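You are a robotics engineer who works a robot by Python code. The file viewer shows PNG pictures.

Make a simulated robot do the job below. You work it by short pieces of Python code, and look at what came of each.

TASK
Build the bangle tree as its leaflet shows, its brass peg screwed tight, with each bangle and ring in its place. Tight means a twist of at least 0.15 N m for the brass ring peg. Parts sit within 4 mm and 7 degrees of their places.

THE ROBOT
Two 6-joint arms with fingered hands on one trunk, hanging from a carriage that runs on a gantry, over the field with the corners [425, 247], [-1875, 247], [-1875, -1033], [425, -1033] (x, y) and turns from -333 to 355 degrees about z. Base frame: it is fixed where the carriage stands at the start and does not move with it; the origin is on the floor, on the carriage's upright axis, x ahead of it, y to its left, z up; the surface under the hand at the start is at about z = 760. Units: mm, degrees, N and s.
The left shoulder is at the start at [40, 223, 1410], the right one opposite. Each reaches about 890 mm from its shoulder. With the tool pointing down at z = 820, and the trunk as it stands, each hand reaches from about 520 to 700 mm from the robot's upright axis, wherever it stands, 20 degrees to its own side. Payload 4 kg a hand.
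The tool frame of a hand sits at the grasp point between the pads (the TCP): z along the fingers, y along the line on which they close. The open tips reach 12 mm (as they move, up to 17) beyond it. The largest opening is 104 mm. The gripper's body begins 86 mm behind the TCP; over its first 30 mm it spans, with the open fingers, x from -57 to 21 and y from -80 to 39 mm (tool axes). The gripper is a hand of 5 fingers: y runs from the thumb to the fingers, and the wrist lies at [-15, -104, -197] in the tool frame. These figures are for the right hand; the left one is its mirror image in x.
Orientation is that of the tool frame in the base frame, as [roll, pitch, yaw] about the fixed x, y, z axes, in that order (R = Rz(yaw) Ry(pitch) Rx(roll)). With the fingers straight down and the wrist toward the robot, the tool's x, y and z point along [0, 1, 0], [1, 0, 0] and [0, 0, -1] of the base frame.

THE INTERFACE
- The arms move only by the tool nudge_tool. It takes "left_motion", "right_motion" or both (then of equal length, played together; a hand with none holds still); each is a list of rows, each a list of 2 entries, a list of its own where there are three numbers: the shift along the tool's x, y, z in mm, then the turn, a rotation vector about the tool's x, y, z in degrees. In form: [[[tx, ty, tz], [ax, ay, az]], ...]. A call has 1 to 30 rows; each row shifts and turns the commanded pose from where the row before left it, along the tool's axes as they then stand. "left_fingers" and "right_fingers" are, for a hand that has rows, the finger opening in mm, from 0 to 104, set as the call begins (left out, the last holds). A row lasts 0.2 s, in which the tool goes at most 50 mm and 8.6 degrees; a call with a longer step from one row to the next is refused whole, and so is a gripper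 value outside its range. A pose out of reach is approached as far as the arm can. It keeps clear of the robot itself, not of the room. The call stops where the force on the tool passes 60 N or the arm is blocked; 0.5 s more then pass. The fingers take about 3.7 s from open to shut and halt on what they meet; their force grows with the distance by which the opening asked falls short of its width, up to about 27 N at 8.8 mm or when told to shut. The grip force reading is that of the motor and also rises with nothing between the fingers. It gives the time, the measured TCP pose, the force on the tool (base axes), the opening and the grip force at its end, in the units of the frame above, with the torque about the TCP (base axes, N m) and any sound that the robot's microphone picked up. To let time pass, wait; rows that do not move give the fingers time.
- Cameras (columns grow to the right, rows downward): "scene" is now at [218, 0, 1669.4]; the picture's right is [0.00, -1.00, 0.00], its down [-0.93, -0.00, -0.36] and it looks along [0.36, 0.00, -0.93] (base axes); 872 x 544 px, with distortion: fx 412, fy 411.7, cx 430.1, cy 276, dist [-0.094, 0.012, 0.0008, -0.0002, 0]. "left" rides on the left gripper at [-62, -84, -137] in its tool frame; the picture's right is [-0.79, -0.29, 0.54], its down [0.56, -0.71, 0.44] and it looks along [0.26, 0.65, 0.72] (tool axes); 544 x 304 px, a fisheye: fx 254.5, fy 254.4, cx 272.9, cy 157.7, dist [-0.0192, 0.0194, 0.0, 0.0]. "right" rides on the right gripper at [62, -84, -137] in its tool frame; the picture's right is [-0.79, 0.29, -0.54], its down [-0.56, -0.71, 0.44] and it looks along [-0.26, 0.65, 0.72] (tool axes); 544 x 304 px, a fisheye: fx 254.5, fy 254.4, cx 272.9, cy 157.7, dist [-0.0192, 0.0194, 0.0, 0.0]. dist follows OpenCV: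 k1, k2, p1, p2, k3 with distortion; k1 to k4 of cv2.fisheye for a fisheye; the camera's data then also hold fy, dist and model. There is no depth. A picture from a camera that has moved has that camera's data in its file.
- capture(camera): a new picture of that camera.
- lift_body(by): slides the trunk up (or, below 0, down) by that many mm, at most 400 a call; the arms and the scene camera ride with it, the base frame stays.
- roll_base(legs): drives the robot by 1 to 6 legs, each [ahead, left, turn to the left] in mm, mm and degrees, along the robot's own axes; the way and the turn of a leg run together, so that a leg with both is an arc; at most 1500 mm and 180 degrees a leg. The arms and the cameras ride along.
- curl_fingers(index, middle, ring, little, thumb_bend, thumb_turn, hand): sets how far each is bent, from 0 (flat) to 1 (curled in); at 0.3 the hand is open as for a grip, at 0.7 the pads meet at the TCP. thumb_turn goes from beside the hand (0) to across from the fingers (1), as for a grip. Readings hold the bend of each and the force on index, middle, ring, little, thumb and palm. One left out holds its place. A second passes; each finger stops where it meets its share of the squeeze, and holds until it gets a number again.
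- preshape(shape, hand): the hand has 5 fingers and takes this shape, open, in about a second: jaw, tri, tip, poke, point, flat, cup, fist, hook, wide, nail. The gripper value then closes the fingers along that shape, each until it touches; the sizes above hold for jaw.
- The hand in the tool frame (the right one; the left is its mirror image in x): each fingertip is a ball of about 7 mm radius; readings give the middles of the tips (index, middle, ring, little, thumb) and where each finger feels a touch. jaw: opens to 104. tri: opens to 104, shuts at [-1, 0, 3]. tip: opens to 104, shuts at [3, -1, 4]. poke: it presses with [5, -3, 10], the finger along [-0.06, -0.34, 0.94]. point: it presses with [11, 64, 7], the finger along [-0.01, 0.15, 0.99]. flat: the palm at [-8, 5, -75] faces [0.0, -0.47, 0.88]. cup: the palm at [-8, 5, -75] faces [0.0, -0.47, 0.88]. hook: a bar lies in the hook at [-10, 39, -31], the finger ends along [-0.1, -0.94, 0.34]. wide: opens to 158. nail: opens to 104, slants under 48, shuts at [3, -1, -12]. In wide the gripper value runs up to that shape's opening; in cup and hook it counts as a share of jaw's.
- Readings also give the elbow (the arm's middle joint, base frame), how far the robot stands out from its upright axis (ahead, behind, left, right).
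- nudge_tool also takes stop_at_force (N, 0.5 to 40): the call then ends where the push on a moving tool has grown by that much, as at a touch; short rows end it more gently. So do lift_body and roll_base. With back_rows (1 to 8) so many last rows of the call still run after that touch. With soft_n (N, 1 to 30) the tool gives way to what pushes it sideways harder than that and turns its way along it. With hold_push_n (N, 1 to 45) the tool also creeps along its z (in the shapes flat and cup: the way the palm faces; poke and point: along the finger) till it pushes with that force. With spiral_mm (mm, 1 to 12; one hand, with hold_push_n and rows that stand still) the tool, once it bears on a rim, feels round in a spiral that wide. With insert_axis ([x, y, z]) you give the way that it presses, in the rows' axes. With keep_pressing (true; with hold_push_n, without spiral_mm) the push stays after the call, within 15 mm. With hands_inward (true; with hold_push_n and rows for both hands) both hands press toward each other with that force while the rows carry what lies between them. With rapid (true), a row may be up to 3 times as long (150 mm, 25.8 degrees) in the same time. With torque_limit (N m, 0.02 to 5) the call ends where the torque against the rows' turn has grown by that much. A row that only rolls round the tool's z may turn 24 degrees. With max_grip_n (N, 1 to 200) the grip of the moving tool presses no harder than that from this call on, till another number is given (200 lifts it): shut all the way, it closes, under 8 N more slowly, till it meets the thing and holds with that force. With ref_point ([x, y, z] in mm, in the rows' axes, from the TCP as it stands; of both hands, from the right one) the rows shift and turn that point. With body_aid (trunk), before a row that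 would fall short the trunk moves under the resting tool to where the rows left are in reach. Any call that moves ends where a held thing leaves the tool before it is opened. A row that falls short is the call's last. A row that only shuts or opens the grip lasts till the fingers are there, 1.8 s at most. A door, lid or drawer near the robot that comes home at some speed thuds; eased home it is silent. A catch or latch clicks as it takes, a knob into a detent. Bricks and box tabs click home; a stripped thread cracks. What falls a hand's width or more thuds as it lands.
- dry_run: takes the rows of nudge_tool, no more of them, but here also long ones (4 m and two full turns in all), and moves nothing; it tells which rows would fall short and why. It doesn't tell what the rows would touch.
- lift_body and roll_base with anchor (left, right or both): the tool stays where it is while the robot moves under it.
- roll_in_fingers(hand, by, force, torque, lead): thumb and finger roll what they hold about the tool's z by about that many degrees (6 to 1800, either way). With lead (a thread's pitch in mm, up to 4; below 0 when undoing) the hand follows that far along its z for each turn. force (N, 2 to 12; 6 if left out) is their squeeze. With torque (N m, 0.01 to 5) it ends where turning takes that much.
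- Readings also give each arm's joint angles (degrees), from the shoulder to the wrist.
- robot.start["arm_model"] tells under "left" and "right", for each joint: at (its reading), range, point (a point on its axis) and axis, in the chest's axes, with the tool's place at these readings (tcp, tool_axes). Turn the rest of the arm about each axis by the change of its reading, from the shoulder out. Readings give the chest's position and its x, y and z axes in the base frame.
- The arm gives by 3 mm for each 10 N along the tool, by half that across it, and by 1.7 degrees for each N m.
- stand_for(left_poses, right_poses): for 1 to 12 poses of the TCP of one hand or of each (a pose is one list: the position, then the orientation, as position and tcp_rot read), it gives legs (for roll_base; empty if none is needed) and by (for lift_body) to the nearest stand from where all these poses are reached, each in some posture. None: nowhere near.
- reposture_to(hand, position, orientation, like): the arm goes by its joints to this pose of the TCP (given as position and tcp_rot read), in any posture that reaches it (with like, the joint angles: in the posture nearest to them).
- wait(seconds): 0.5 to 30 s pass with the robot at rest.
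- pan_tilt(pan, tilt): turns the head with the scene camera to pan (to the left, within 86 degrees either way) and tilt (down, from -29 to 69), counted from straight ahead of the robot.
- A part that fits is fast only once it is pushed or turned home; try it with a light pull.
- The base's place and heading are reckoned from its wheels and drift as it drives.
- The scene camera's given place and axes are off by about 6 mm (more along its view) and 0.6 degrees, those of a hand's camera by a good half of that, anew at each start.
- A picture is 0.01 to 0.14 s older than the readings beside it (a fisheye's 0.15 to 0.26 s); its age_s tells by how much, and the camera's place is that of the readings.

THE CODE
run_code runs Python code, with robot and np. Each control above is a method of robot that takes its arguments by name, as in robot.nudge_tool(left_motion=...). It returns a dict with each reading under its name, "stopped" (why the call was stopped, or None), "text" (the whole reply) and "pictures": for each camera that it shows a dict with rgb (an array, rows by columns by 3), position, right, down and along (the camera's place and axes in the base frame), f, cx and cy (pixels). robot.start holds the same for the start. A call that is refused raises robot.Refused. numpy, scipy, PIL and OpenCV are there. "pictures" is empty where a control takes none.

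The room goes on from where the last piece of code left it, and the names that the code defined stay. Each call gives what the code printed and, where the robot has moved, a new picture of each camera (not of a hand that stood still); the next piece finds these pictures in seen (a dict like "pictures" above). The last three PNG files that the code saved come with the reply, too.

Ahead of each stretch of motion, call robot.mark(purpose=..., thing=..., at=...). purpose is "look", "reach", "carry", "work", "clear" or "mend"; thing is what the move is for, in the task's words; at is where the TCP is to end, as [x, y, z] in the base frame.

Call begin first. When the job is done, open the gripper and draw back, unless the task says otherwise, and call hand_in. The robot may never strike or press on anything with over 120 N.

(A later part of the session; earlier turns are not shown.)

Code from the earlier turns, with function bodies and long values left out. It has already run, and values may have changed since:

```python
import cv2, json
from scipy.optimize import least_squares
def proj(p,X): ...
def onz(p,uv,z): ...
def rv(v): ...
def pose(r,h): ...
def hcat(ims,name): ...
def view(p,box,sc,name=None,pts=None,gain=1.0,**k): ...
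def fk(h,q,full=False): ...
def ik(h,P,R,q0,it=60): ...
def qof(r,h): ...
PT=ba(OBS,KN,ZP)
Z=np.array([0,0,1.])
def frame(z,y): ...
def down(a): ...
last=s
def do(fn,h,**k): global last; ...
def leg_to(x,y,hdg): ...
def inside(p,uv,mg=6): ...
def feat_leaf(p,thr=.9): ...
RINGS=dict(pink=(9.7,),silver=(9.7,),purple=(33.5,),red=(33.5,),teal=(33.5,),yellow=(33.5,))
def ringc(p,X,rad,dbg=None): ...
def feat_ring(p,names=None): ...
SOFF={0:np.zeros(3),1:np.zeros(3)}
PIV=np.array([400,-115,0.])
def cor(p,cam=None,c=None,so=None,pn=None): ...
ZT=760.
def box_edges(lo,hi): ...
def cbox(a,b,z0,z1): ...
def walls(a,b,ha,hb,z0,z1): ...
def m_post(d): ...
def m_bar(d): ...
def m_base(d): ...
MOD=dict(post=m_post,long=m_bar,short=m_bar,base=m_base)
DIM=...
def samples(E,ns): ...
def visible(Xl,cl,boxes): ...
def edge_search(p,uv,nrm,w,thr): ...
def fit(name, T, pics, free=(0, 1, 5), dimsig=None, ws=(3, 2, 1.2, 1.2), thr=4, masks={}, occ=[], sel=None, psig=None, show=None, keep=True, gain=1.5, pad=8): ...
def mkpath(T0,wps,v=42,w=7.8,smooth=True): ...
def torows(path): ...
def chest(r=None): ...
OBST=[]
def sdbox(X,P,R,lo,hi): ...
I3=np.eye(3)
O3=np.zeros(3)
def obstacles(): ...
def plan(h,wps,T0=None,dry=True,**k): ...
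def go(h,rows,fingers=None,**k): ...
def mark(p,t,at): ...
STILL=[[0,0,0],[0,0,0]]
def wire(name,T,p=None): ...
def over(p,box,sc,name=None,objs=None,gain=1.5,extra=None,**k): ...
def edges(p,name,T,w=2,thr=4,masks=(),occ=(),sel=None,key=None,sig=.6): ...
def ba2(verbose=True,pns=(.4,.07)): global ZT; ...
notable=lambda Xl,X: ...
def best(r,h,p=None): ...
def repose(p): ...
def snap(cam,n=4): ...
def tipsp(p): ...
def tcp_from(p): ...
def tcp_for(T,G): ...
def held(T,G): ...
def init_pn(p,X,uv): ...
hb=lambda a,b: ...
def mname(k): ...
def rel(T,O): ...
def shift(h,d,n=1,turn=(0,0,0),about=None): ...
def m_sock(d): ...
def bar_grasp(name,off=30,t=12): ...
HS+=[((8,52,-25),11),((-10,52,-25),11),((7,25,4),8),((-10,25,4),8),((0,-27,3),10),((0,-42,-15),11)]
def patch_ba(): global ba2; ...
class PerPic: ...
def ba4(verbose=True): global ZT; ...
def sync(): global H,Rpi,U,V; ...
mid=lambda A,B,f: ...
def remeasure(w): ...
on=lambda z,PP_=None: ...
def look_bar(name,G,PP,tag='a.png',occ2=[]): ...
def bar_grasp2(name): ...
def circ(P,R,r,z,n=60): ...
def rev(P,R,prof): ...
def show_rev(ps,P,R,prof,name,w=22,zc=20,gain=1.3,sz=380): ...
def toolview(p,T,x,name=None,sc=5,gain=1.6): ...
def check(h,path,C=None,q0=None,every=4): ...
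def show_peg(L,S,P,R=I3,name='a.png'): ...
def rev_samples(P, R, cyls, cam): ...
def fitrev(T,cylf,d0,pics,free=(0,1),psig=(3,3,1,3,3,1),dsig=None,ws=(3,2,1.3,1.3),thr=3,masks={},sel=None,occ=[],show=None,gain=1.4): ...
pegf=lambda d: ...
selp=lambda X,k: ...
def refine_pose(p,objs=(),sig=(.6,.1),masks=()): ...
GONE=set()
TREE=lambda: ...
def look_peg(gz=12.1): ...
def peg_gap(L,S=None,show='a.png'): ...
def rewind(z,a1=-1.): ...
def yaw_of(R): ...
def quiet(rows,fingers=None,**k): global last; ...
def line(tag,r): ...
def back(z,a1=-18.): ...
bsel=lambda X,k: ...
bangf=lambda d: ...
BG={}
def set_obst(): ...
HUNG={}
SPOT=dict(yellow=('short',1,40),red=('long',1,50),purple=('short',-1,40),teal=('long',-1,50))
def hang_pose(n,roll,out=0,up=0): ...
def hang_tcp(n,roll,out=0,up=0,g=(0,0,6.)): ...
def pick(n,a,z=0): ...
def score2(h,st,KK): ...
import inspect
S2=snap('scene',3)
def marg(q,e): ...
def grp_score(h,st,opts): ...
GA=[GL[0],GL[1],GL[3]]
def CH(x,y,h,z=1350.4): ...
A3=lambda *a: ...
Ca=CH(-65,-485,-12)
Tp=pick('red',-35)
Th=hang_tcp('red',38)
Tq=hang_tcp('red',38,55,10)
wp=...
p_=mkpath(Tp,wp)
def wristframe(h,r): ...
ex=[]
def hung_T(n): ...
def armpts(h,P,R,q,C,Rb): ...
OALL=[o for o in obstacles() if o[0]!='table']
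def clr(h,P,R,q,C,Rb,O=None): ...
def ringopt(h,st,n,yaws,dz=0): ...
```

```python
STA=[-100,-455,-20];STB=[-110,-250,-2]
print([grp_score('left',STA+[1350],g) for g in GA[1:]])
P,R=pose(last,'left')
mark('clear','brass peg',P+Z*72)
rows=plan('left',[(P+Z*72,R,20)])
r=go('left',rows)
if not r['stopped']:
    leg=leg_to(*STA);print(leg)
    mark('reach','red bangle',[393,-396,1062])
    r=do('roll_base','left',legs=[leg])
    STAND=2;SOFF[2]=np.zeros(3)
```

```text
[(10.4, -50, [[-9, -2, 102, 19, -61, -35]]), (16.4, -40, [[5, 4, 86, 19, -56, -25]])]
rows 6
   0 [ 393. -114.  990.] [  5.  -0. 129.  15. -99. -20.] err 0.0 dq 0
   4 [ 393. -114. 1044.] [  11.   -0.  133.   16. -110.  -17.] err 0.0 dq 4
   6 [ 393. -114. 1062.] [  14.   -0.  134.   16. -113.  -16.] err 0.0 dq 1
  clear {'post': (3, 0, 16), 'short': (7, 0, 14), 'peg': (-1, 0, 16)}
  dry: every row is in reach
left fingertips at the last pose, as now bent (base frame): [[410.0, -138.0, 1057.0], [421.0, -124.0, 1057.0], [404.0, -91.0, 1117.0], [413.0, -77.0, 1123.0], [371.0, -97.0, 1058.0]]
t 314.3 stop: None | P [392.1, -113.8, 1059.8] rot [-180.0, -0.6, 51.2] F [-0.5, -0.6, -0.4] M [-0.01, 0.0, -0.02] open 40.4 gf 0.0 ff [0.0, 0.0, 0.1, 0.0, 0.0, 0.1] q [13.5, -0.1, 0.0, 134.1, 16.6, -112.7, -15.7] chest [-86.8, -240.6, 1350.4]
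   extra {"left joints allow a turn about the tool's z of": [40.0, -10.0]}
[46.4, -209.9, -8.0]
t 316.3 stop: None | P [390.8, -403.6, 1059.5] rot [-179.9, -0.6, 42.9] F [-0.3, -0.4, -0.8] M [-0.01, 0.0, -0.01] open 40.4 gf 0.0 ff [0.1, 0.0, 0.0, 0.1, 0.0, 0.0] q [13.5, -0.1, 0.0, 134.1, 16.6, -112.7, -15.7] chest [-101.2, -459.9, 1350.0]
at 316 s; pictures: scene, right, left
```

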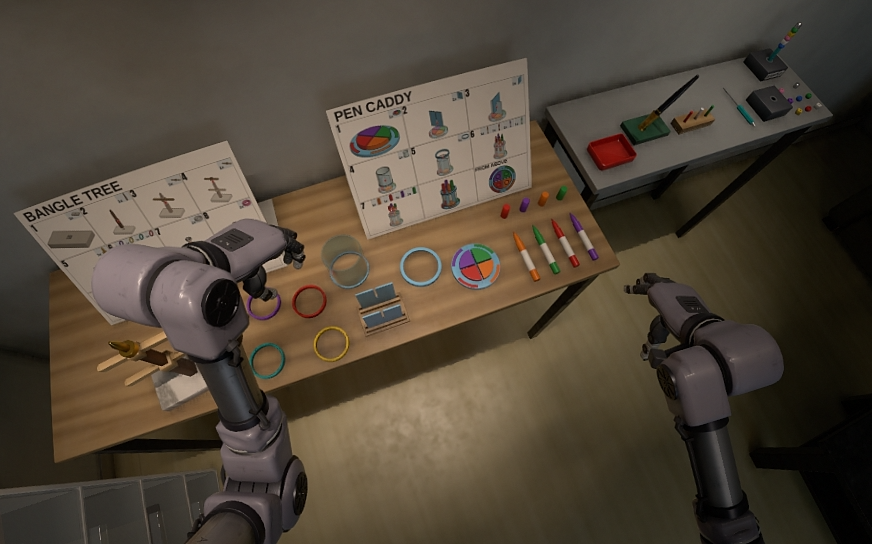

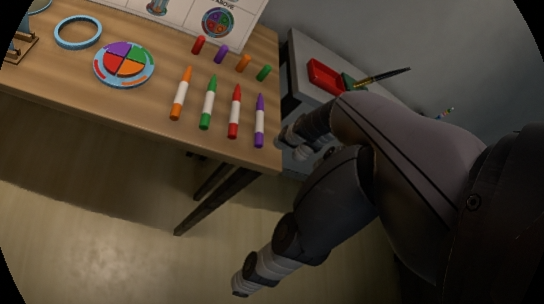

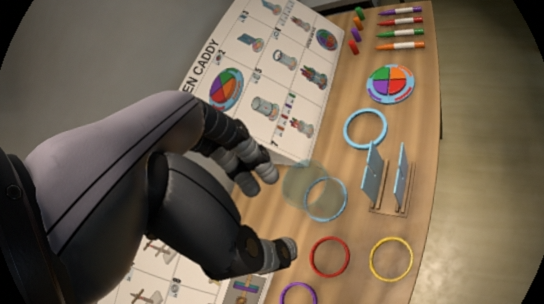

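```python
print(PIV)
def Wf(T):
    so=SOFF[STAND];Rz=rv([0,0,so[2]]);return Rz@(T[0]-PIV)+PIV+[so[0],so[1],0],Rz@T[1]
def reg(ps,names=None):
    for it in range(2):
        ob=[]
        for p in ps: ob+=[o for o in feat_leaf(p)+feat_ring(p,names or [n for n in RINGS if n not in GONE]) if o[1] in PT]
        def res(x): return np.r_[np.concatenate([(proj(cor(o[0],so=x),PT[o[1]])[0]-o[2])/.25 for o in ob]),x/[8,8,1]]
        o=least_squares(res,SOFF[STAND],loss='cauchy',f_scale=3);SOFF[STAND]=o.x
    print('reg',len(ob),o.x,'med',np.median(np.abs(o.fun)).round(2),[(a[0]['cam'][0],a[1],np.round(o.fun[2*i:2*i+2]/4,1).tolist()) for i,a in enumerate(ob) if a[1] in RINGS])
S3=snap('scene');L44=snap('left');reg([S3],['red','yellow','teal'])
for n in ('red','yellow'): print(n,PT[n],ringc(L44,PT[n],33.5),ringc(S3,PT[n],33.5))
```

```text
[ 400. -115.    0.]
reg 23 [-0.91  0.67 -0.05] med 0.19 [('s', 'red', [-0.2, 0.0]), ('s', 'yellow', [-1.0, 0.1]), ('s', 'teal', [0.2, -0.2])]
red [ 460.8  -378.04  766.61] [ 459.72 -379.6   766.61] [ 460.69 -378.53  766.61]
yellow [ 352.03 -397.87  765.94] [ 352.18 -400.01  765.94] [ 351.42 -399.98  765.94]
at 316 s; pictures: none, as the robot has not moved
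```

```python
now=lambda h:Wf(pose(last,h))
Tp=pick('red',-32)
mark('reach','red bangle',Tp[0])
rows=plan('left',[(Tp[0]+Z*110,Tp[1]),(Tp[0]+Z*38,Tp[1],28)],T0=now('left'))
r=go('left',rows+[STILL]*2,88)
L45=snap('left');print(last['left_fingertips'])
view(L45,(0,0,544,304),2.8,'a.png',gain=1.3,ticks=20)
```

```text
rows 10
   0 [ 390. -403. 1060.] [  13.    0.  135.   17. -113.  -16.] err 0.0 dq 1
   4 [ 432. -388.  956.] [  5.   4. 120.  14. -89. -13.] err 0.0 dq 8
   8 [ 461. -378.  835.] [  3.   4.  98.  11. -65. -12.] err 0.0 dq 4
   10 [ 461. -378.  810.] [  3.   4.  94.  12. -61. -13.] err 0.0 dq 1
  clear {'table': (37, 10, 16), 'tube': (11, 8, 12)}
  dry: every row is in reach
left fingertips at the last pose, as now bent (base frame): [[481.0, -401.0, 806.0], [491.0, -385.0, 806.0], [470.0, -354.0, 866.0], [477.0, -339.0, 872.0], [438.0, -364.0, 807.0]]
t 318.9 stop: None | P [462.0, -379.8, 810.2] rot [179.9, 0.3, 58.2] F [-0.1, 0.0, 0.4] M [-0.01, 0.04, 0.01] open 87.9 gf 0.1 ff [0.1, 0.0, 0.0, 0.1, 0.1, 0.0] q [3.2, 3.7, 0.0, 93.8, 11.7, -60.8, -12.7] chest [-101.1, -460.3, 1350.0]
   extra {'left_mean force': [0.23, 0.09, -0.11], 'right_mean force': [-0.09, 0.45, -0.18], "left joints allow a turn about the tool's z of": [140.0, -70.0]}
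[[-10.0, 51.8, 4.0], [9.6, 51.2, 4.3], [26.1, -6.5, -55.3], [42.0, -8.7, -61.6], [0.2, -52.1, 3.1]]
at 319 s; pictures: scene, left, a.png
```

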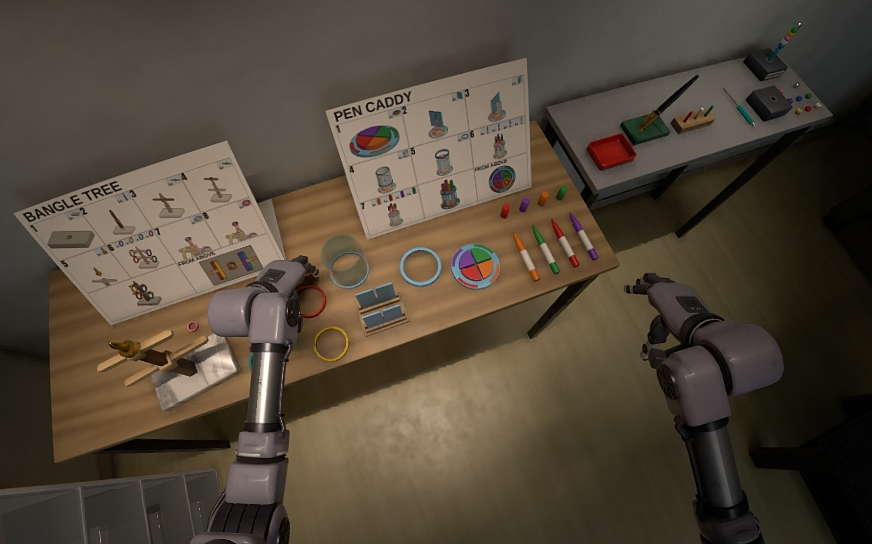

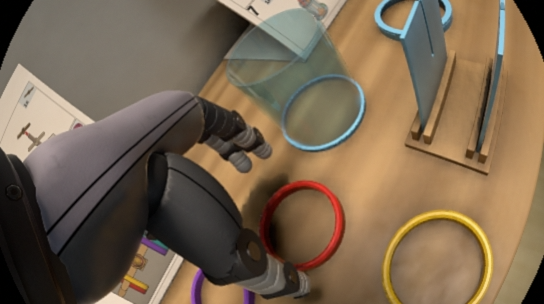

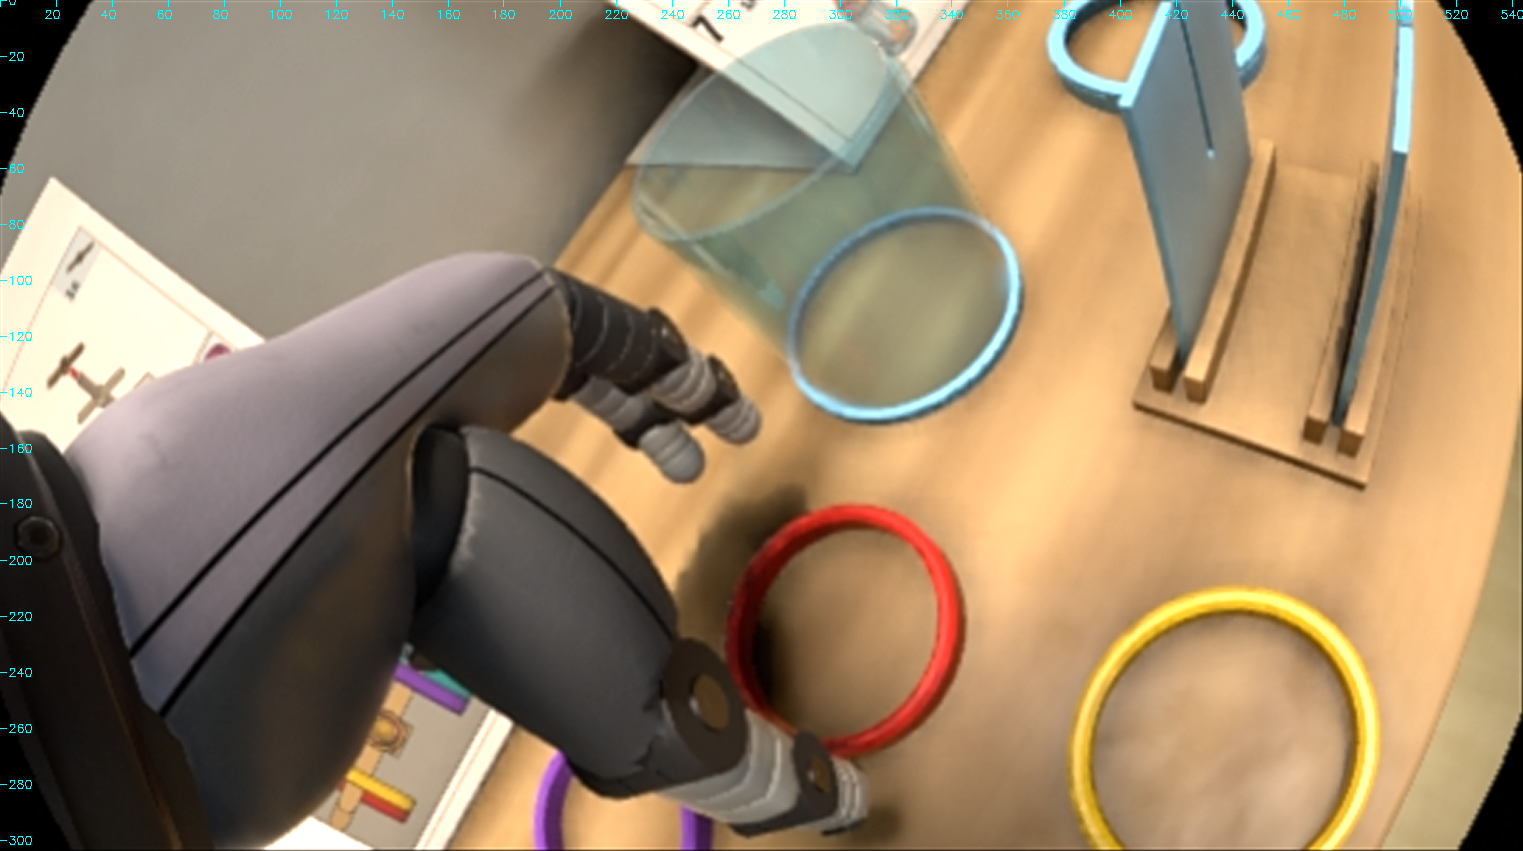

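```python
TH=np.linspace(0,2*np.pi,72,endpoint=False)
def tor_sil(c,ax,d,cam):
    R=frame(ax,[.31,.43,.85] if abs(ax@np.array([.31,.43,.85]))<.8 else [1,0,0]);er=np.outer(np.cos(TH),R[:,0])+np.outer(np.sin(TH),R[:,1]);ez=R[:,2]
    M=c+d[0]*er;v=cam-M;dr=(v*er).sum(1);dz=v@ez;q=d[3];out=[]
    for s_ in (1,-1):
        nr,nz=-s_*dz*d[1],s_*dr*d[2];k=(np.abs(nr)**q+np.abs(nz)**q)**(1/q)
        out.append(M+er*(d[1]*np.sign(nr)*(np.abs(nr)/k)**(q-1))[:,None]+ez*(d[2]*np.sign(nz)*(np.abs(nz)/k)**(q-1))[:,None])
    return np.vstack(out)
def fittor(c0,ax0,d0,pics,free=(0,1,2,3,4),psig=(4,4,4,4,4),dsig=None,ws=(5,3,2,1.3),masks={},show=None,occ=[],thr=3,gain=1.3,sel=None,quiet_=False):
    free=list(free);d0=np.array(d0,float);ds=np.zeros(4) if dsig is None else np.array(dsig,float);di=np.nonzero(ds)[0];x=np.zeros(len(free)+len(di));psig=np.array(psig,float);pcs=[cor(p) for p in pics]
    F=frame(ax0,[1,0,0] if abs(ax0[0])<.8 else [0,1,0])
    def un(x):
        v=np.zeros(5);v[free]=x[:len(free)];d=d0.copy();d[di]+=x[len(free):];return c0+v[:3],rv(F[:,0]*v[3]+F[:,1]*v[4])@F[:,2],d
    for w in ws:
        c,ax,d=un(x);M=[]
        for k,pc in enumerate(pcs):
            X=tor_sil(c,ax,d,pc['position']);uv=proj(pc,X);ok=inside(pc,uv,4);u3=uv.reshape(2,-1,2);t=(np.roll(u3,-1,1)-np.roll(u3,1,1)).reshape(-1,2);t/=np.linalg.norm(t,axis=1,keepdims=True)
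            for on_,(oP,oR) in occ: ok&=visible((X-oP)@oR,oR.T@(pc['position']-oP),MOD[on_](DIM[on_])[1])
            for poly in masks.get(k,[]): ok&=np.array([cv2.pointPolygonTest(np.array(poly,np.float32),(float(a),float(b)),True)<-1 for a,b in uv])
            if sel is not None: ok&=sel(X,k)
            i=np.nonzero(ok)[0];n=np.c_[-t[i,1],t[i,0]];off,good,g=edge_search(pc,uv[i],n,w if pc['cam']!='scene' else min(w,1.5),thr);M.append((i[good],(uv[i]+n*off[:,None])[good],n[good],np.clip(g[good]/12,.3,1),i))
        def res(x):
            c,ax,d=un(x)
            return np.concatenate([((proj(pc,tor_sil(c,ax,d,pc['position'])[i])-m)*n).sum(1)*wt/.4 for pc,(i,m,n,wt,_) in zip(pcs,M)]+[x[:len(free)]/psig[free],x[len(free):]/ds[di]])
        o=least_squares(res,x,loss='cauchy',f_scale=max(1,w*.8),max_nfev=15);x=o.x
    c,ax,d=un(x);sd=np.sqrt(np.diag(np.linalg.pinv(o.jac.T@o.jac)))
    if not quiet_: print('tor c',c,'axis',np.round(ax,3).tolist(),'dims',d,'n',[len(m[0]) for m in M],'med',(np.median(np.abs(o.fun))*.4).round(2),'sd',sd)
    if show:
        ims=[]
        for pc,(i,m,n,wt,iv) in zip(pcs,M):
            ua=proj(pc,tor_sil(c,ax,d,pc['position']));uv=ua[iv];lo=np.floor(ua.min(0)-10);hi=np.ceil(ua.max(0)+10);sc=min(1500/len(pcs)/(hi[0]-lo[0]),640/(hi[1]-lo[1]),14)
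            im=view(pc,(*lo,*hi),sc,gain=gain,ticks=20)
            for a in uv: cv2.circle(im,tuple(int(v) for v in (a-lo)*sc*16),22,(0,255,0),-1,cv2.LINE_AA,4)
            for a in m: cv2.circle(im,tuple(int(v) for v in (a-lo)*sc*16),16,(255,255,255),-1,cv2.LINE_AA,4)
            ims.append(im)
        hcat(ims,show)
    return c,ax,d
TD=[34.5,3.5,5,2]
th_m=[(236,225),(266,225),(272,255),(300,262),(314,280),(310,304),(230,304)]
a=fittor(BG['red'][0]+Z*5,Z,TD,[L45],(0,1,3,4),dsig=(1,1,1,.3),masks={0:[th_m]},show='a.png')
b=fittor(BG['yellow'][0]+Z*5,Z,TD,[L45],(0,1,3,4),dsig=(1,1,1,.3),show='b.png')
b=fittor(BG['yellow'][0]+Z*5,Z,TD,[L45,L44],(0,1,2),dsig=(1,1,1,.3))
b=fittor(BG['red'][0]+Z*5,Z,TD,[L45,L44],(0,1,2),dsig=(1,1,1,.3),masks={0:[th_m]})
print(tcp_from(L45))
```

```text
tor c [ 461.24 -378.7   765.61] axis [-0.0, -0.003, 1.0] dims [34.55  2.51  4.72  1.04] n [107] med 0.12 sd [0.08 0.1  0.45 0.35 0.12 0.21 0.72 0.17]
tor c [ 353.31 -400.29  765.61] axis [0.019, -0.007, 1.0] dims [34.71  1.79  4.63  2.05] n [103] med 0.08 sd [0.19 0.26 1.46 1.9  0.05 0.11 0.91 0.3 ]
tor c [ 353.18 -400.45  764.02] axis [0.0, 0.0, 1.0] dims [34.96  1.74  4.87  1.96] n [103, 144] med 0.16 sd [0.04 0.06 0.46 0.08 0.08 0.67 0.27]
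tor c [ 458.58 -379.1   770.02] axis [0.0, 0.0, 1.0] dims [33.71  2.59  4.86  1.15] n [107, 137] med 0.23 sd [0.39 0.07 0.71 0.12 0.18 0.67 0.19]
(array([ 460.84, -378.83,  810.39]), array([[ 0.53,  0.85, -0.  ],
       [ 0.85, -0.53, -0.01],
       [-0.01,  0.  , -1.  ]]))
at 319 s; pictures: a.png, b.png
```

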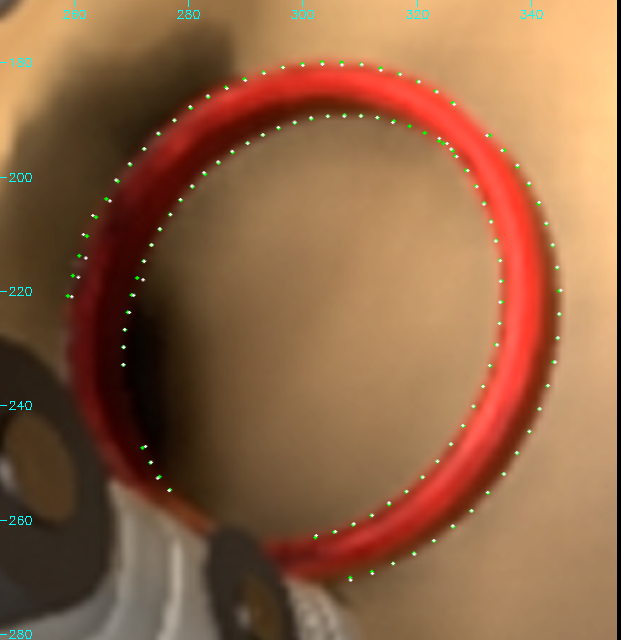

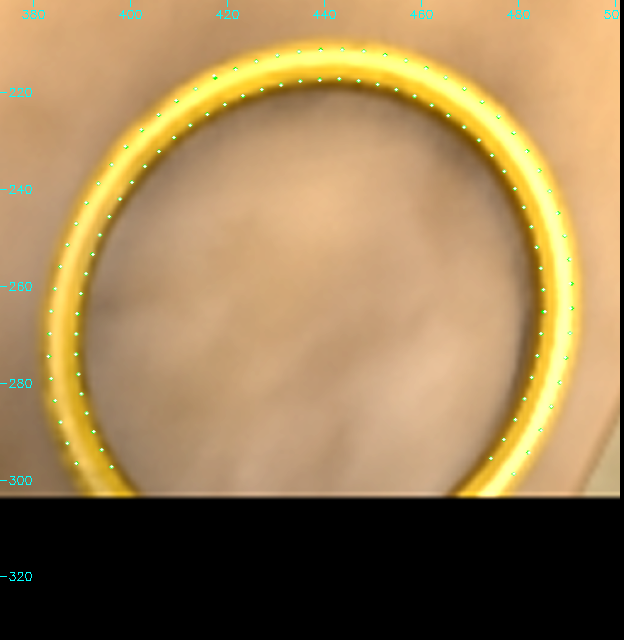

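```python
TD=[34.5,2.75,5,1.3]
def mv(h,T0,T1,n): return torows([(T0[0]+(T1[0]-T0[0])*k/n,mid(T0[1],T1[1],k/n)) for k in range(n+1)])
T0=tcp_from(L45);T1=(np.r_[a[0][:2],ZT+12.3],down(-32))
r=go('left',mv('left',T0,T1,8),stop_at_force=3)
if not r['stopped']:
    r=go('left',[STILL]*6,0,max_grip_n=10);print(r['left_fingertips'])
L46=snap('left');view(L46,(170,80,400,304),4,'a.png',gain=1.3,ticks=20)
```

```text
t 320.8 stop: None | P [463.5, -378.7, 772.7] rot [-180.0, -0.2, 58.0] F [-0.3, 1.2, 0.2] M [0.03, -0.02, -0.02] open 87.9 gf 0.1 ff [0.0, 0.0, 0.0, 0.0, 0.0, 0.1] q [4.0, 3.3, 0.0, 86.1, 11.8, -54.1, -14.5] chest [-101.2, -460.3, 1350.0]
   extra {"left joints allow a turn about the tool's z of": [110.0, -150.0]}
t 323.4 stop: None | P [463.4, -378.5, 772.6] rot [-179.8, -0.2, 58.1] F [0.4, -0.5, -0.2] M [-0.03, -0.03, 0.01] open 66.7 gf 9.9 ff [4.8, 4.6, 0.0, 0.1, 9.7, 0.1] q [4.0, 3.3, 0.0, 86.1, 11.8, -54.0, -14.5] chest [-101.2, -460.3, 1350.0]
   extra {'left_mean force': [0.01, 0.12, -0.13], 'left_touch': [[-9.2, 36.4, 3.7], [8.8, 35.4, 3.7], None, None, [-0.6, -36.3, 3.5]], 'right_mean force': [-0.13, -0.1, 0.08], "left joints allow a turn about the tool's z of": [110.0, -150.0]}
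[[-8.7, 40.8, 3.7], [9.8, 40.0, 4.2], [27.1, -5.3, -64.8], [42.7, -7.0, -71.0], [0.0, -41.9, 2.9]]
at 323 s; pictures: scene, left, a.png
```

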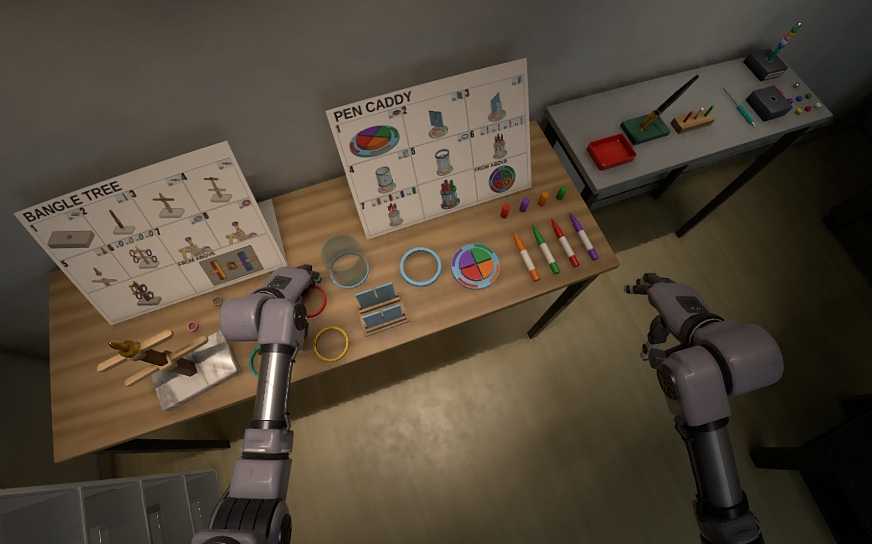

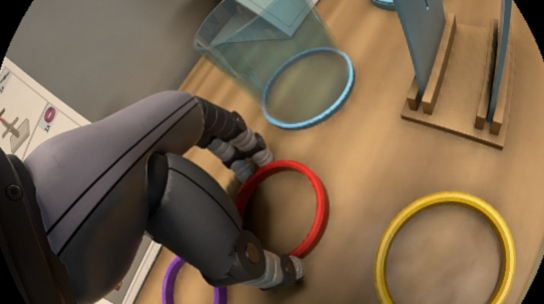

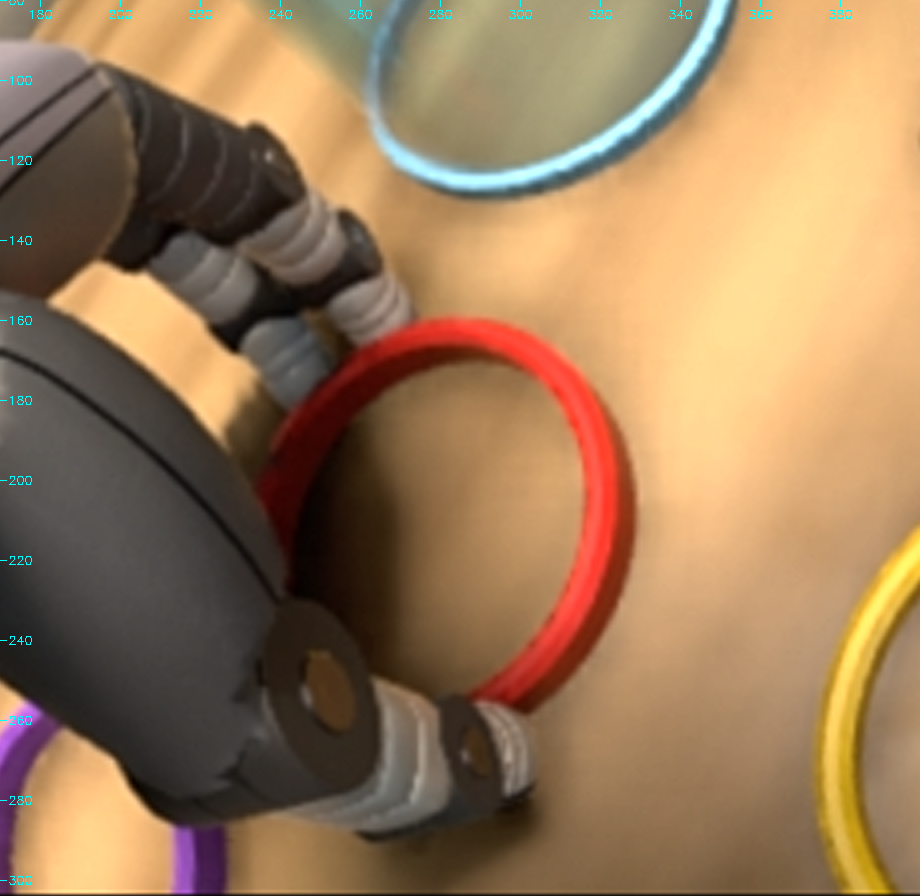

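```python
HS_tri40=list(HS)
HS_ban=HS[:12]+[((9,56,-26),10),((-10,56,-26),10),((9,42,4),7),((-10,42,4),7),((0,-42,3),9),((0,-48,-14),10),((-45,7,-40),9),((-29,17,-29),9)]
HS[:]=HS_ban
def sweep(h,T,q,st1,n=14,st0=None):
    C0,Rb0=chest() if st0 is None else CH(*st0);h0=np.degrees(np.arctan2(Rb0[1,0],Rb0[0,0]));G=rel((C0,Rb0),T);th=st1[2]-h0
    d=rv([0,0,-h0-th/2])@np.array([st1[0]-C0[0],st1[1]-C0[1],0]);d/=np.sinc(np.radians(th/2)/np.pi);out={}
    for f in np.linspace(0,1,n):
        C=C0+rv([0,0,h0+th*f/2])@d*f*np.sinc(np.radians(th*f/2)/np.pi);Rb=rv([0,0,h0+th*f]);P,R=held((C,Rb),G)
        for o in obstacles():
            c=clr(h,P,R,q,C,Rb,[o])
            if c[0]<out.get(o[0],(90,))[0]: out[o[0]]=(c[0],round(f,2),c[2])
    print(' sweep',h,'end',P,out);return (P,R)
def ikw(h,T,q0,C=None):
    C,Rb=C or chest();return ik(h,Rb.T@(T[0]-C),Rb.T@T[1],q0)
STB=[-110,-175,-10]
for n in ('red',):
    for r_ in (15,25,35): print('   ',n,grp_score('left',STB+[1350],[(r_,[(*hang_tcp(n,r_,55,15),[-4,44,77,105,-50,10]),(*hang_tcp(n,r_),[-4,44,77,105,-50,10])])]))
Th=hang_tcp('red',28);Tq=hang_tcp('red',28,58,20)
P,R=now('left');Tc=(A3(290,-345,850),mid(down(-30),rv([0,0,-10])@Th[1],.25))
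rows=plan('left',[(P+Z*35,R,14),(A3(420,-368,835),R),Tc],T0=(P,R))
qc,e=ikw('left',Tc,[-20,10,120,20,-60,0]);Te=sweep('left',Tc,qc,STB);sweep('right',now('right'),qof(last,'right'),STB)
check('left',mkpath(Te,[(A3(315,15,868),mid(Te[1],Th[1],.75)),Tq]),CH(*STB),qc,2)
```

```text
red (10.4, 15, [[-13, 28, 88, 125, -33, -2], [-10, 19, 86, 112, -33, 2]])
    red (9.4, 25, [[-15, 27, 93, 107, -31, 23], [-11, 17, 91, 94, -33, 26]])
    red (11.3, 35, [[-15, 27, 97, 92, -34, 44], [-11, 16, 94, 81, -37, 46]])
rows 10
   0 [ 462. -378.  773.] [  4.   4.  87.  12. -54. -14.] err 0.0 dq 0
   4 [ 449. -375.  814.] [  1.   4.  97.  11. -62. -12.] err 0.0 dq 5
   8 [ 324. -351.  846.] [-22.  12. 121.  23. -61.   8.] err 0.0 dq 7
   10 [ 290. -345.  850.] [-29.  15. 125.  27. -56.  15.] err 0.0 dq 2
  clear {'table': (0, 0, 16), 'leaf': (67, 1, 15), 'tube': (2, 2, 12)}
  dry: every row is in reach
left fingertips at the last pose, as now bent (base frame): [[326.0, -368.0, 848.0], [330.0, -351.0, 841.0], [303.0, -296.0, 899.0], [306.0, -279.0, 898.0], [250.0, -333.0, 848.0]]
 sweep left end [253.75   9.46 850.  ] {'table': (74, np.float64(0.0), 15), 'long': (39, np.float64(0.85), 13), 'short': (72, np.float64(0.77), 8), 'base': (54, np.float64(0.69), 15), 'post': (39, np.float64(0.62), 13), 'peg': (79, np.float64(0.62), 8)}
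 sweep right end [ 230.14 -593.3   944.7 ] {}
   0 [254.   9. 850.] [-29.  15. 125.  27. -56.  15.] err 0.0 dq 0
   2 [261.  10. 852.] [-29.  20. 124.  34. -52.  21.] err 0.0 dq 5
   4 [276.  11. 857.] [-28.  26. 120.  47. -44.  29.] err 0.0 dq 7
   6 [291.  13. 861.] [-28.  30. 115.  61. -37.  33.] err 0.0 dq 7
   8 [306.  14. 865.] [-26.  33. 110.  77. -32.  32.] err 0.0 dq 8
   10 [331.  10. 869.] [-22.  32. 104.  92. -31.  30.] err 0.0 dq 7
   12 [366.  -0. 870.] [-16.  28.  97. 101. -31.  30.] err 0.0 dq 4
   13 [371.  -2. 871.] [-15.  28.  96. 102. -31.  30.] err 0.0 dq 1
  clear {'table': (49, 13, 9), 'base': (55, 13, 15), 'long': (33, 13, 16)}
at 323 s; pictures: scene
```

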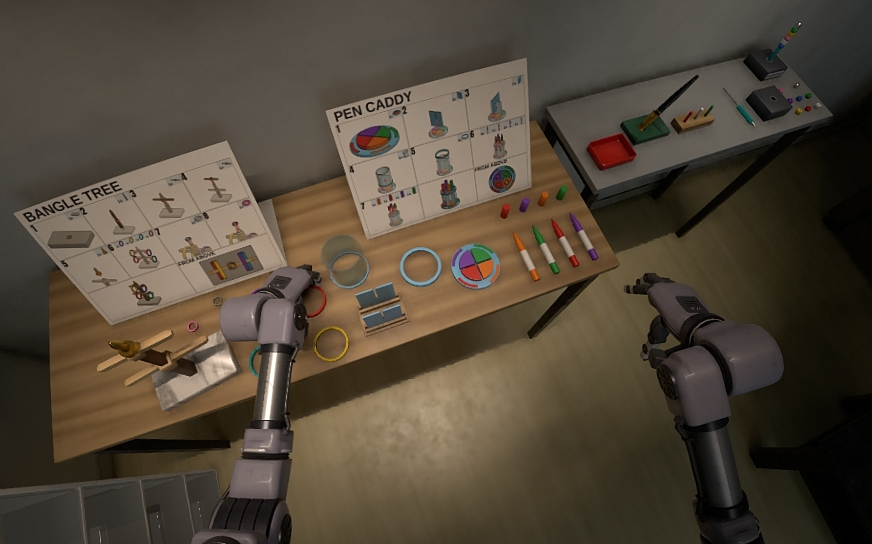

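```python
STB=[-105,-205,-4]
P,R=now('left');Tc=(A3(300,-350,855),mid(down(-30),rv([0,0,-16])@Th[1],.25))
rows=plan('left',[(P+[-3,5,32],R,14),(A3(420,-364,835),R),Tc],T0=(P,R))
qc,e=ikw('left',Tc,[-20,10,120,20,-60,0]);Te=sweep('left',Tc,qc,STB);sweep('right',now('right'),qof(last,'right'),STB)
check('left',mkpath(Te,[(A3(315,18,868),mid(Te[1],Th[1],.75)),Tq]),CH(*STB),qc,3)
mark('carry','red bangle',Th[0])
r=go('left',rows+[STILL]);print(r.get('left_touch'))
```

```text
rows 9
   0 [ 462. -378.  773.] [  4.   4.  87.  12. -54. -14.] err 0.0 dq 0
   4 [ 435. -368.  820.] [ -2.   5. 101.  12. -63. -11.] err 0.0 dq 7
   8 [ 309. -351.  854.] [-24.  14. 124.  27. -61.  13.] err 0.0 dq 6
   9 [ 300. -350.  855.] [-26.  15. 125.  28. -60.  15.] err 0.0 dq 2
  clear {'table': (0, 0, 16), 'leaf': (67, 1, 15), 'tube': (2, 0, 12)}
  dry: every row is in reach
left fingertips at the last pose, as now bent (base frame): [[335.0, -374.0, 853.0], [340.0, -357.0, 845.0], [315.0, -302.0, 904.0], [319.0, -285.0, 903.0], [260.0, -337.0, 853.0]]
 sweep left end [248.49  14.52 855.  ] {'table': (78, np.float64(0.0), 15), 'long': (37, np.float64(0.62), 13), 'short': (64, np.float64(0.31), 7), 'base': (57, np.float64(0.46), 15), 'post': (33, np.float64(0.62), 13), 'peg': (70, np.float64(0.38), 7)}
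 sweep right end [ 277.   -585.45  944.7 ] {'plates': (86, np.float64(1.0), 14)}
   0 [248.  15. 855.] [-26.  15. 125.  28. -60.  15.] err 0.0 dq 0
   3 [266.  15. 858.] [-25.  24. 120.  43. -52.  25.] err 0.0 dq 7
   6 [293.  17. 864.] [-22.  30. 112.  66. -43.  31.] err 0.0 dq 8
   9 [328.  13. 868.] [-17.  30. 101.  90. -39.  29.] err 0.0 dq 7
   12 [371.  -2. 871.] [-10.  25.  91. 100. -40.  30.] err 0.0 dq 1
  clear {'table': (49, 12, 9), 'base': (55, 12, 15), 'long': (33, 12, 16)}
t 325.9 stop: None | P [300.4, -352.7, 853.2] rot [-177.3, 22.9, 71.0] F [0.1, 0.1, 0.2] M [0.01, 0.0, 0.01] open 65.9 gf 10.4 ff [5.4, 4.4, 0.1, 0.1, 9.9, 0.0] q [-25.5, 14.4, 0.0, 124.4, 28.0, -60.1, 13.7] chest [-101.2, -460.3, 1350.0]
   extra {'left_touch': [[-9.0, 36.1, 3.6], [8.4, 35.9, 3.8], None, None, [-0.5, -35.9, 3.7]], "left joints allow a turn about the tool's z of": [120.0, -60.0]}
[[-9.0, 36.1, 3.6], [8.4, 35.9, 3.8], None, None, [-0.5, -35.9, 3.7]]
at 326 s; pictures: scene, left
```

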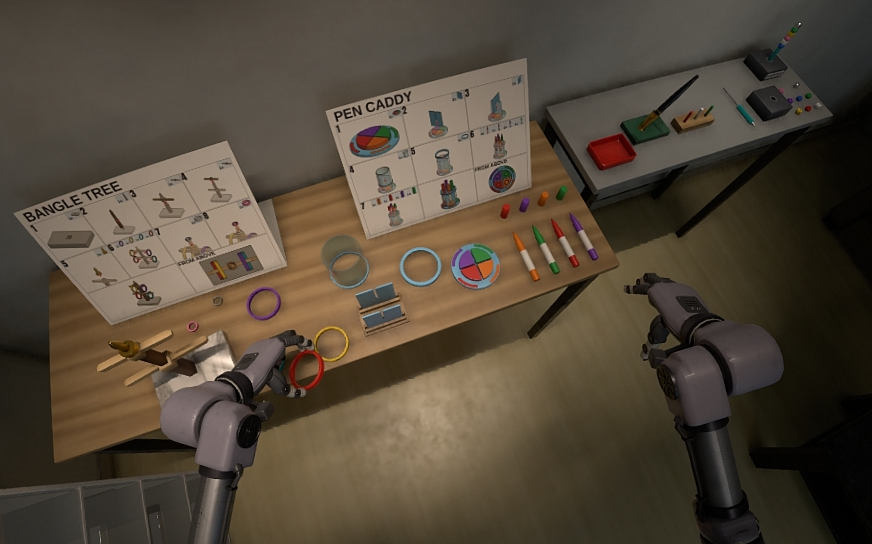

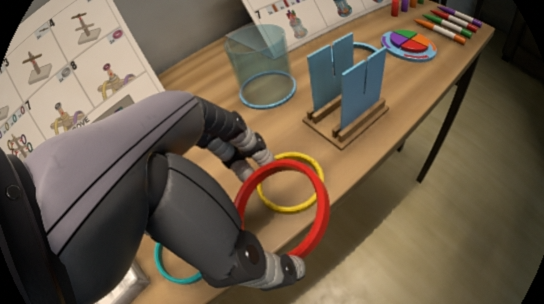

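```python
S4=snap('scene');L47=snap('left');reg([S4,S3],['purple','pink'])
GONE=set(GONE)|{'red'}
leg=leg_to(*STB);print(leg)
r=do('roll_base','left',legs=[leg]);STAND=3;SOFF[3]=SOFF[2].copy()
S5=snap('scene');reg([S5]);L48=snap('left')
```

```text
reg 62 [-0.94  0.45 -0.02] med 0.16 [('s', 'purple', [0.1, 0.0]), ('s', 'pink', [0.0, -0.2])]
[-58.0, 249.6, 16.5]
t 328.1 stop: None | P [249.3, 15.8, 852.9] rot [-177.3, 22.8, 87.7] F [0.3, 0.1, 0.1] M [0.0, 0.01, 0.03] open 65.9 gf 9.8 ff [5.3, 4.6, 0.0, 0.0, 10.1, 0.1] q [-25.5, 14.4, 0.0, 124.4, 28.0, -60.2, 13.7] chest [-104.4, -202.1, 1350.4]
   extra {'left_touch': [[-9.2, 36.2, 3.5], [7.7, 34.7, 3.8], None, None, [0.3, -36.1, 2.6]]}
reg 44 [ 0.73 -0.03 -0.02] med 0.16 [('s', 'silver', [-0.0, 0.3]), ('s', 'purple', [0.0, 0.0]), ('s', 'teal', [0.1, 0.1]), ('s', 'yellow', [0.1, 0.1])]
at 328 s; pictures: scene, right, left
```

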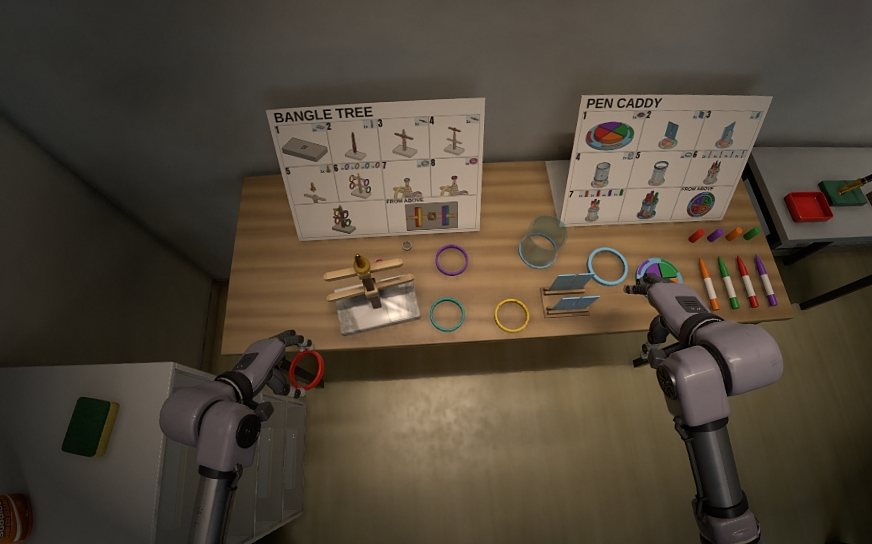

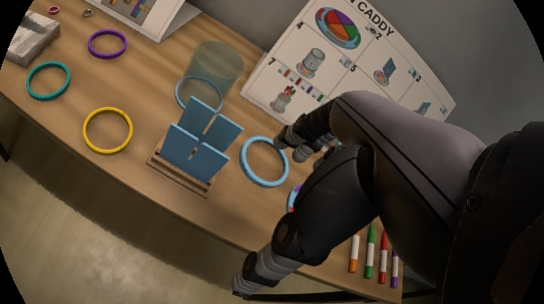

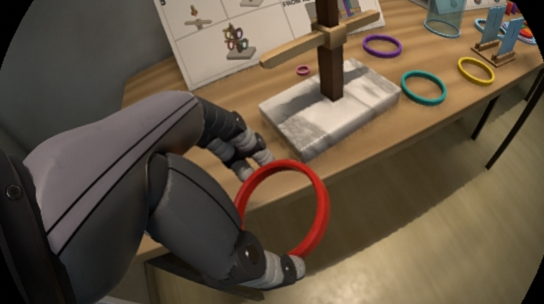

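```python
_set_obst=set_obst
def set_obst():
    _set_obst();OBST.extend([('cabinet',O3,I3,A3(-500,254,0),A3(271,690,880)),('sponge',O3,I3,A3(95,335,870),A3(215,425,920)),('bottle',O3,I3,A3(-70,440,870),A3(60,560,1150))])
set_obst();print(onz(cor(S5),np.array([[33,520.]]),880))
BM=[[(190,150),(225,170),(243,195),(246,228),(262,236),(268,252),(300,253),(308,280),(270,296),(190,290)]]
def inhand(p,d=TD,g=(0,0,7.),masks=BM,**k):
    T=tcp_from(p);c,ax,_=fittor(T[0]+T[1]@np.array(g),T[1][:,2],d,[p],masks={0:masks},psig=(1,1,1,3,3),**k)
    g,a=T[1].T@(c-T[0]),T[1].T@ax;print('   in hand',g,np.degrees(a[:2]));return g,frame(a,[0,1,0])
for p in (L46,L47): inhand(p)
Gb=inhand(L48,show='a.png',dsig=(0,.5,.5,.2))
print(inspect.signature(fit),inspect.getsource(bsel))
over(L48,(230,0,430,170),6,'b.png',gain=1.2)
```

```text
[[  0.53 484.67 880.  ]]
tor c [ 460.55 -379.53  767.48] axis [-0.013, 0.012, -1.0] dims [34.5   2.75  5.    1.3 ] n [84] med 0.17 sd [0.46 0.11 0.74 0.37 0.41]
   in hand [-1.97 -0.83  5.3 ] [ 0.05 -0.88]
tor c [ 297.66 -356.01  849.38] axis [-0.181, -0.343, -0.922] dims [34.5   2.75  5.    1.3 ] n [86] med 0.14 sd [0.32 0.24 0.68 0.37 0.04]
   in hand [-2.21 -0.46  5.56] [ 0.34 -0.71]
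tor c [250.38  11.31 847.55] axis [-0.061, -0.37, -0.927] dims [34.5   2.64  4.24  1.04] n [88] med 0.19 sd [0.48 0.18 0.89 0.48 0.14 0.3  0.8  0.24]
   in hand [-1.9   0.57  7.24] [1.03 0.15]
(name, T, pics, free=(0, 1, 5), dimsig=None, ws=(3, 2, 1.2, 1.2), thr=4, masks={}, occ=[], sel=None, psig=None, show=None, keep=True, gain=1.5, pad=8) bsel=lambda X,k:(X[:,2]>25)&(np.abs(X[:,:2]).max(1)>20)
at 328 s; pictures: a.png, b.png
```

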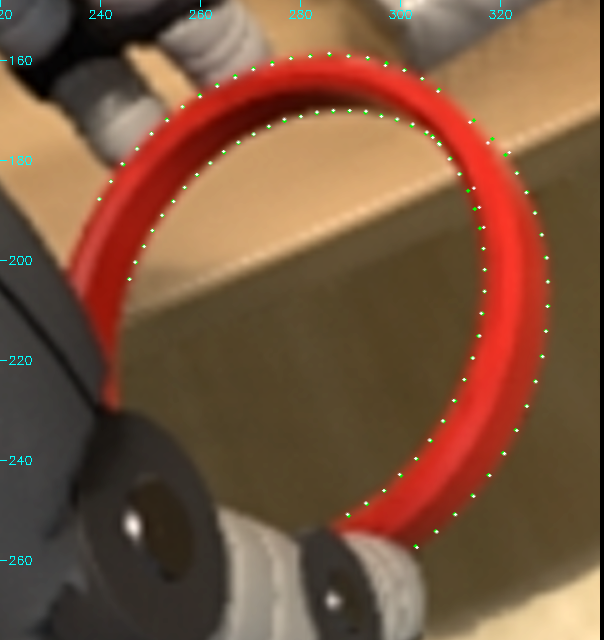

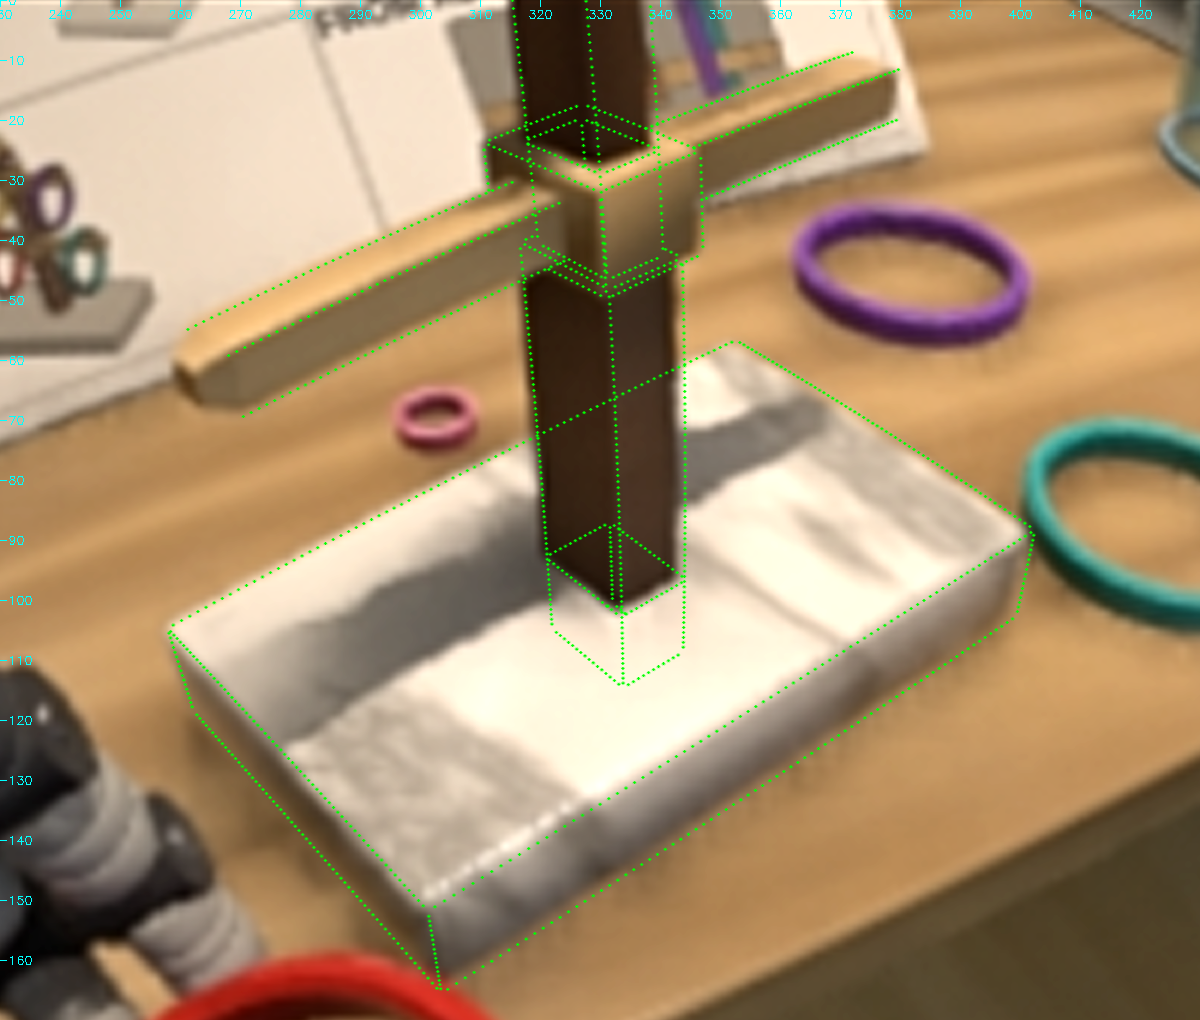

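```python
TD=[34.6,2.6,4.4,1.1]
Gb=inhand(L48)
gb=A3(-1.6,0.3,7.0)
Th=hang_tcp('red',28,g=gb);T0=Wf(best(last,'left',L48))
rows=plan('left',[(A3(315,18,868),mid(T0[1],Th[1],.8)),hang_tcp('red',28,58,20,gb),(*hang_tcp('red',28,25,18,gb),18),(*hang_tcp('red',28,0,7,gb),12)],T0=T0)
r=go('left',rows+[STILL]*2)
L49=snap('left');S6=snap('scene');over(L49,(150,0,450,304),3.3,'a.png',gain=1.2)
```

```text
tor c [249.51  11.6  849.17] axis [-0.075, -0.374, -0.924] dims [34.5   2.75  5.    1.3 ] n [86] med 0.18 sd [0.38 0.15 0.73 0.45 0.34]
   in hand [-2.3  -0.39  5.69] [ 0.71 -0.64]
rows 16
   0 [250.  16. 853.] [-26.  14. 124.  28. -60.  14.] err 0.0 dq 0
   4 [275.  17. 859.] [-24.  26. 118.  50. -49.  28.] err 0.0 dq 8
   8 [308.  17. 866.] [-20.  31. 105.  84. -39.  29.] err 0.0 dq 9
   12 [374. -21. 868.] [ -9.  22.  92.  94. -40.  32.] err 0.0 dq 3
   16 [382. -58. 856.] [ -7.  15.  90.  87. -41.  32.] err 0.0 dq 0
  clear {'table': (35, 16, 9), 'base': (21, 16, 18), 'post': (44, 16, 15), 'long': (22, 16, 11), 'cabinet': (33, 10, 2)}
  dry: every row is in reach
left fingertips at the last pose, as now bent (base frame): [[421.0, -54.0, 846.0], [412.0, -56.0, 829.0], [350.0, 2.0, 836.0], [341.0, 4.0, 822.0], [345.0, -69.0, 877.0]]
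t 331.8 stop: None | P [380.8, -58.9, 856.0] rot [-90.0, 62.1, -168.1] F [0.4, -0.3, -0.3] M [-0.04, -0.02, 0.0] open 66.3 gf 10.0 ff [5.1, 4.6, 0.0, 0.0, 9.6, 0.1] q [-7.0, 15.0, 0.0, 90.2, 87.7, -40.8, 31.8] chest [-104.4, -201.9, 1350.4]
   extra {'left_mean force': [-0.15, -0.17, 0.07], 'left_touch': [[-8.8, 35.3, 4.7], [7.3, 34.7, 4.8], None, None, [0.3, -35.4, 2.9]], 'right_mean force': [-0.57, 0.15, -0.16], "left joints allow a turn about the tool's z of": [60.0, -130.0]}
at 332 s; pictures: scene, left, a.png
```

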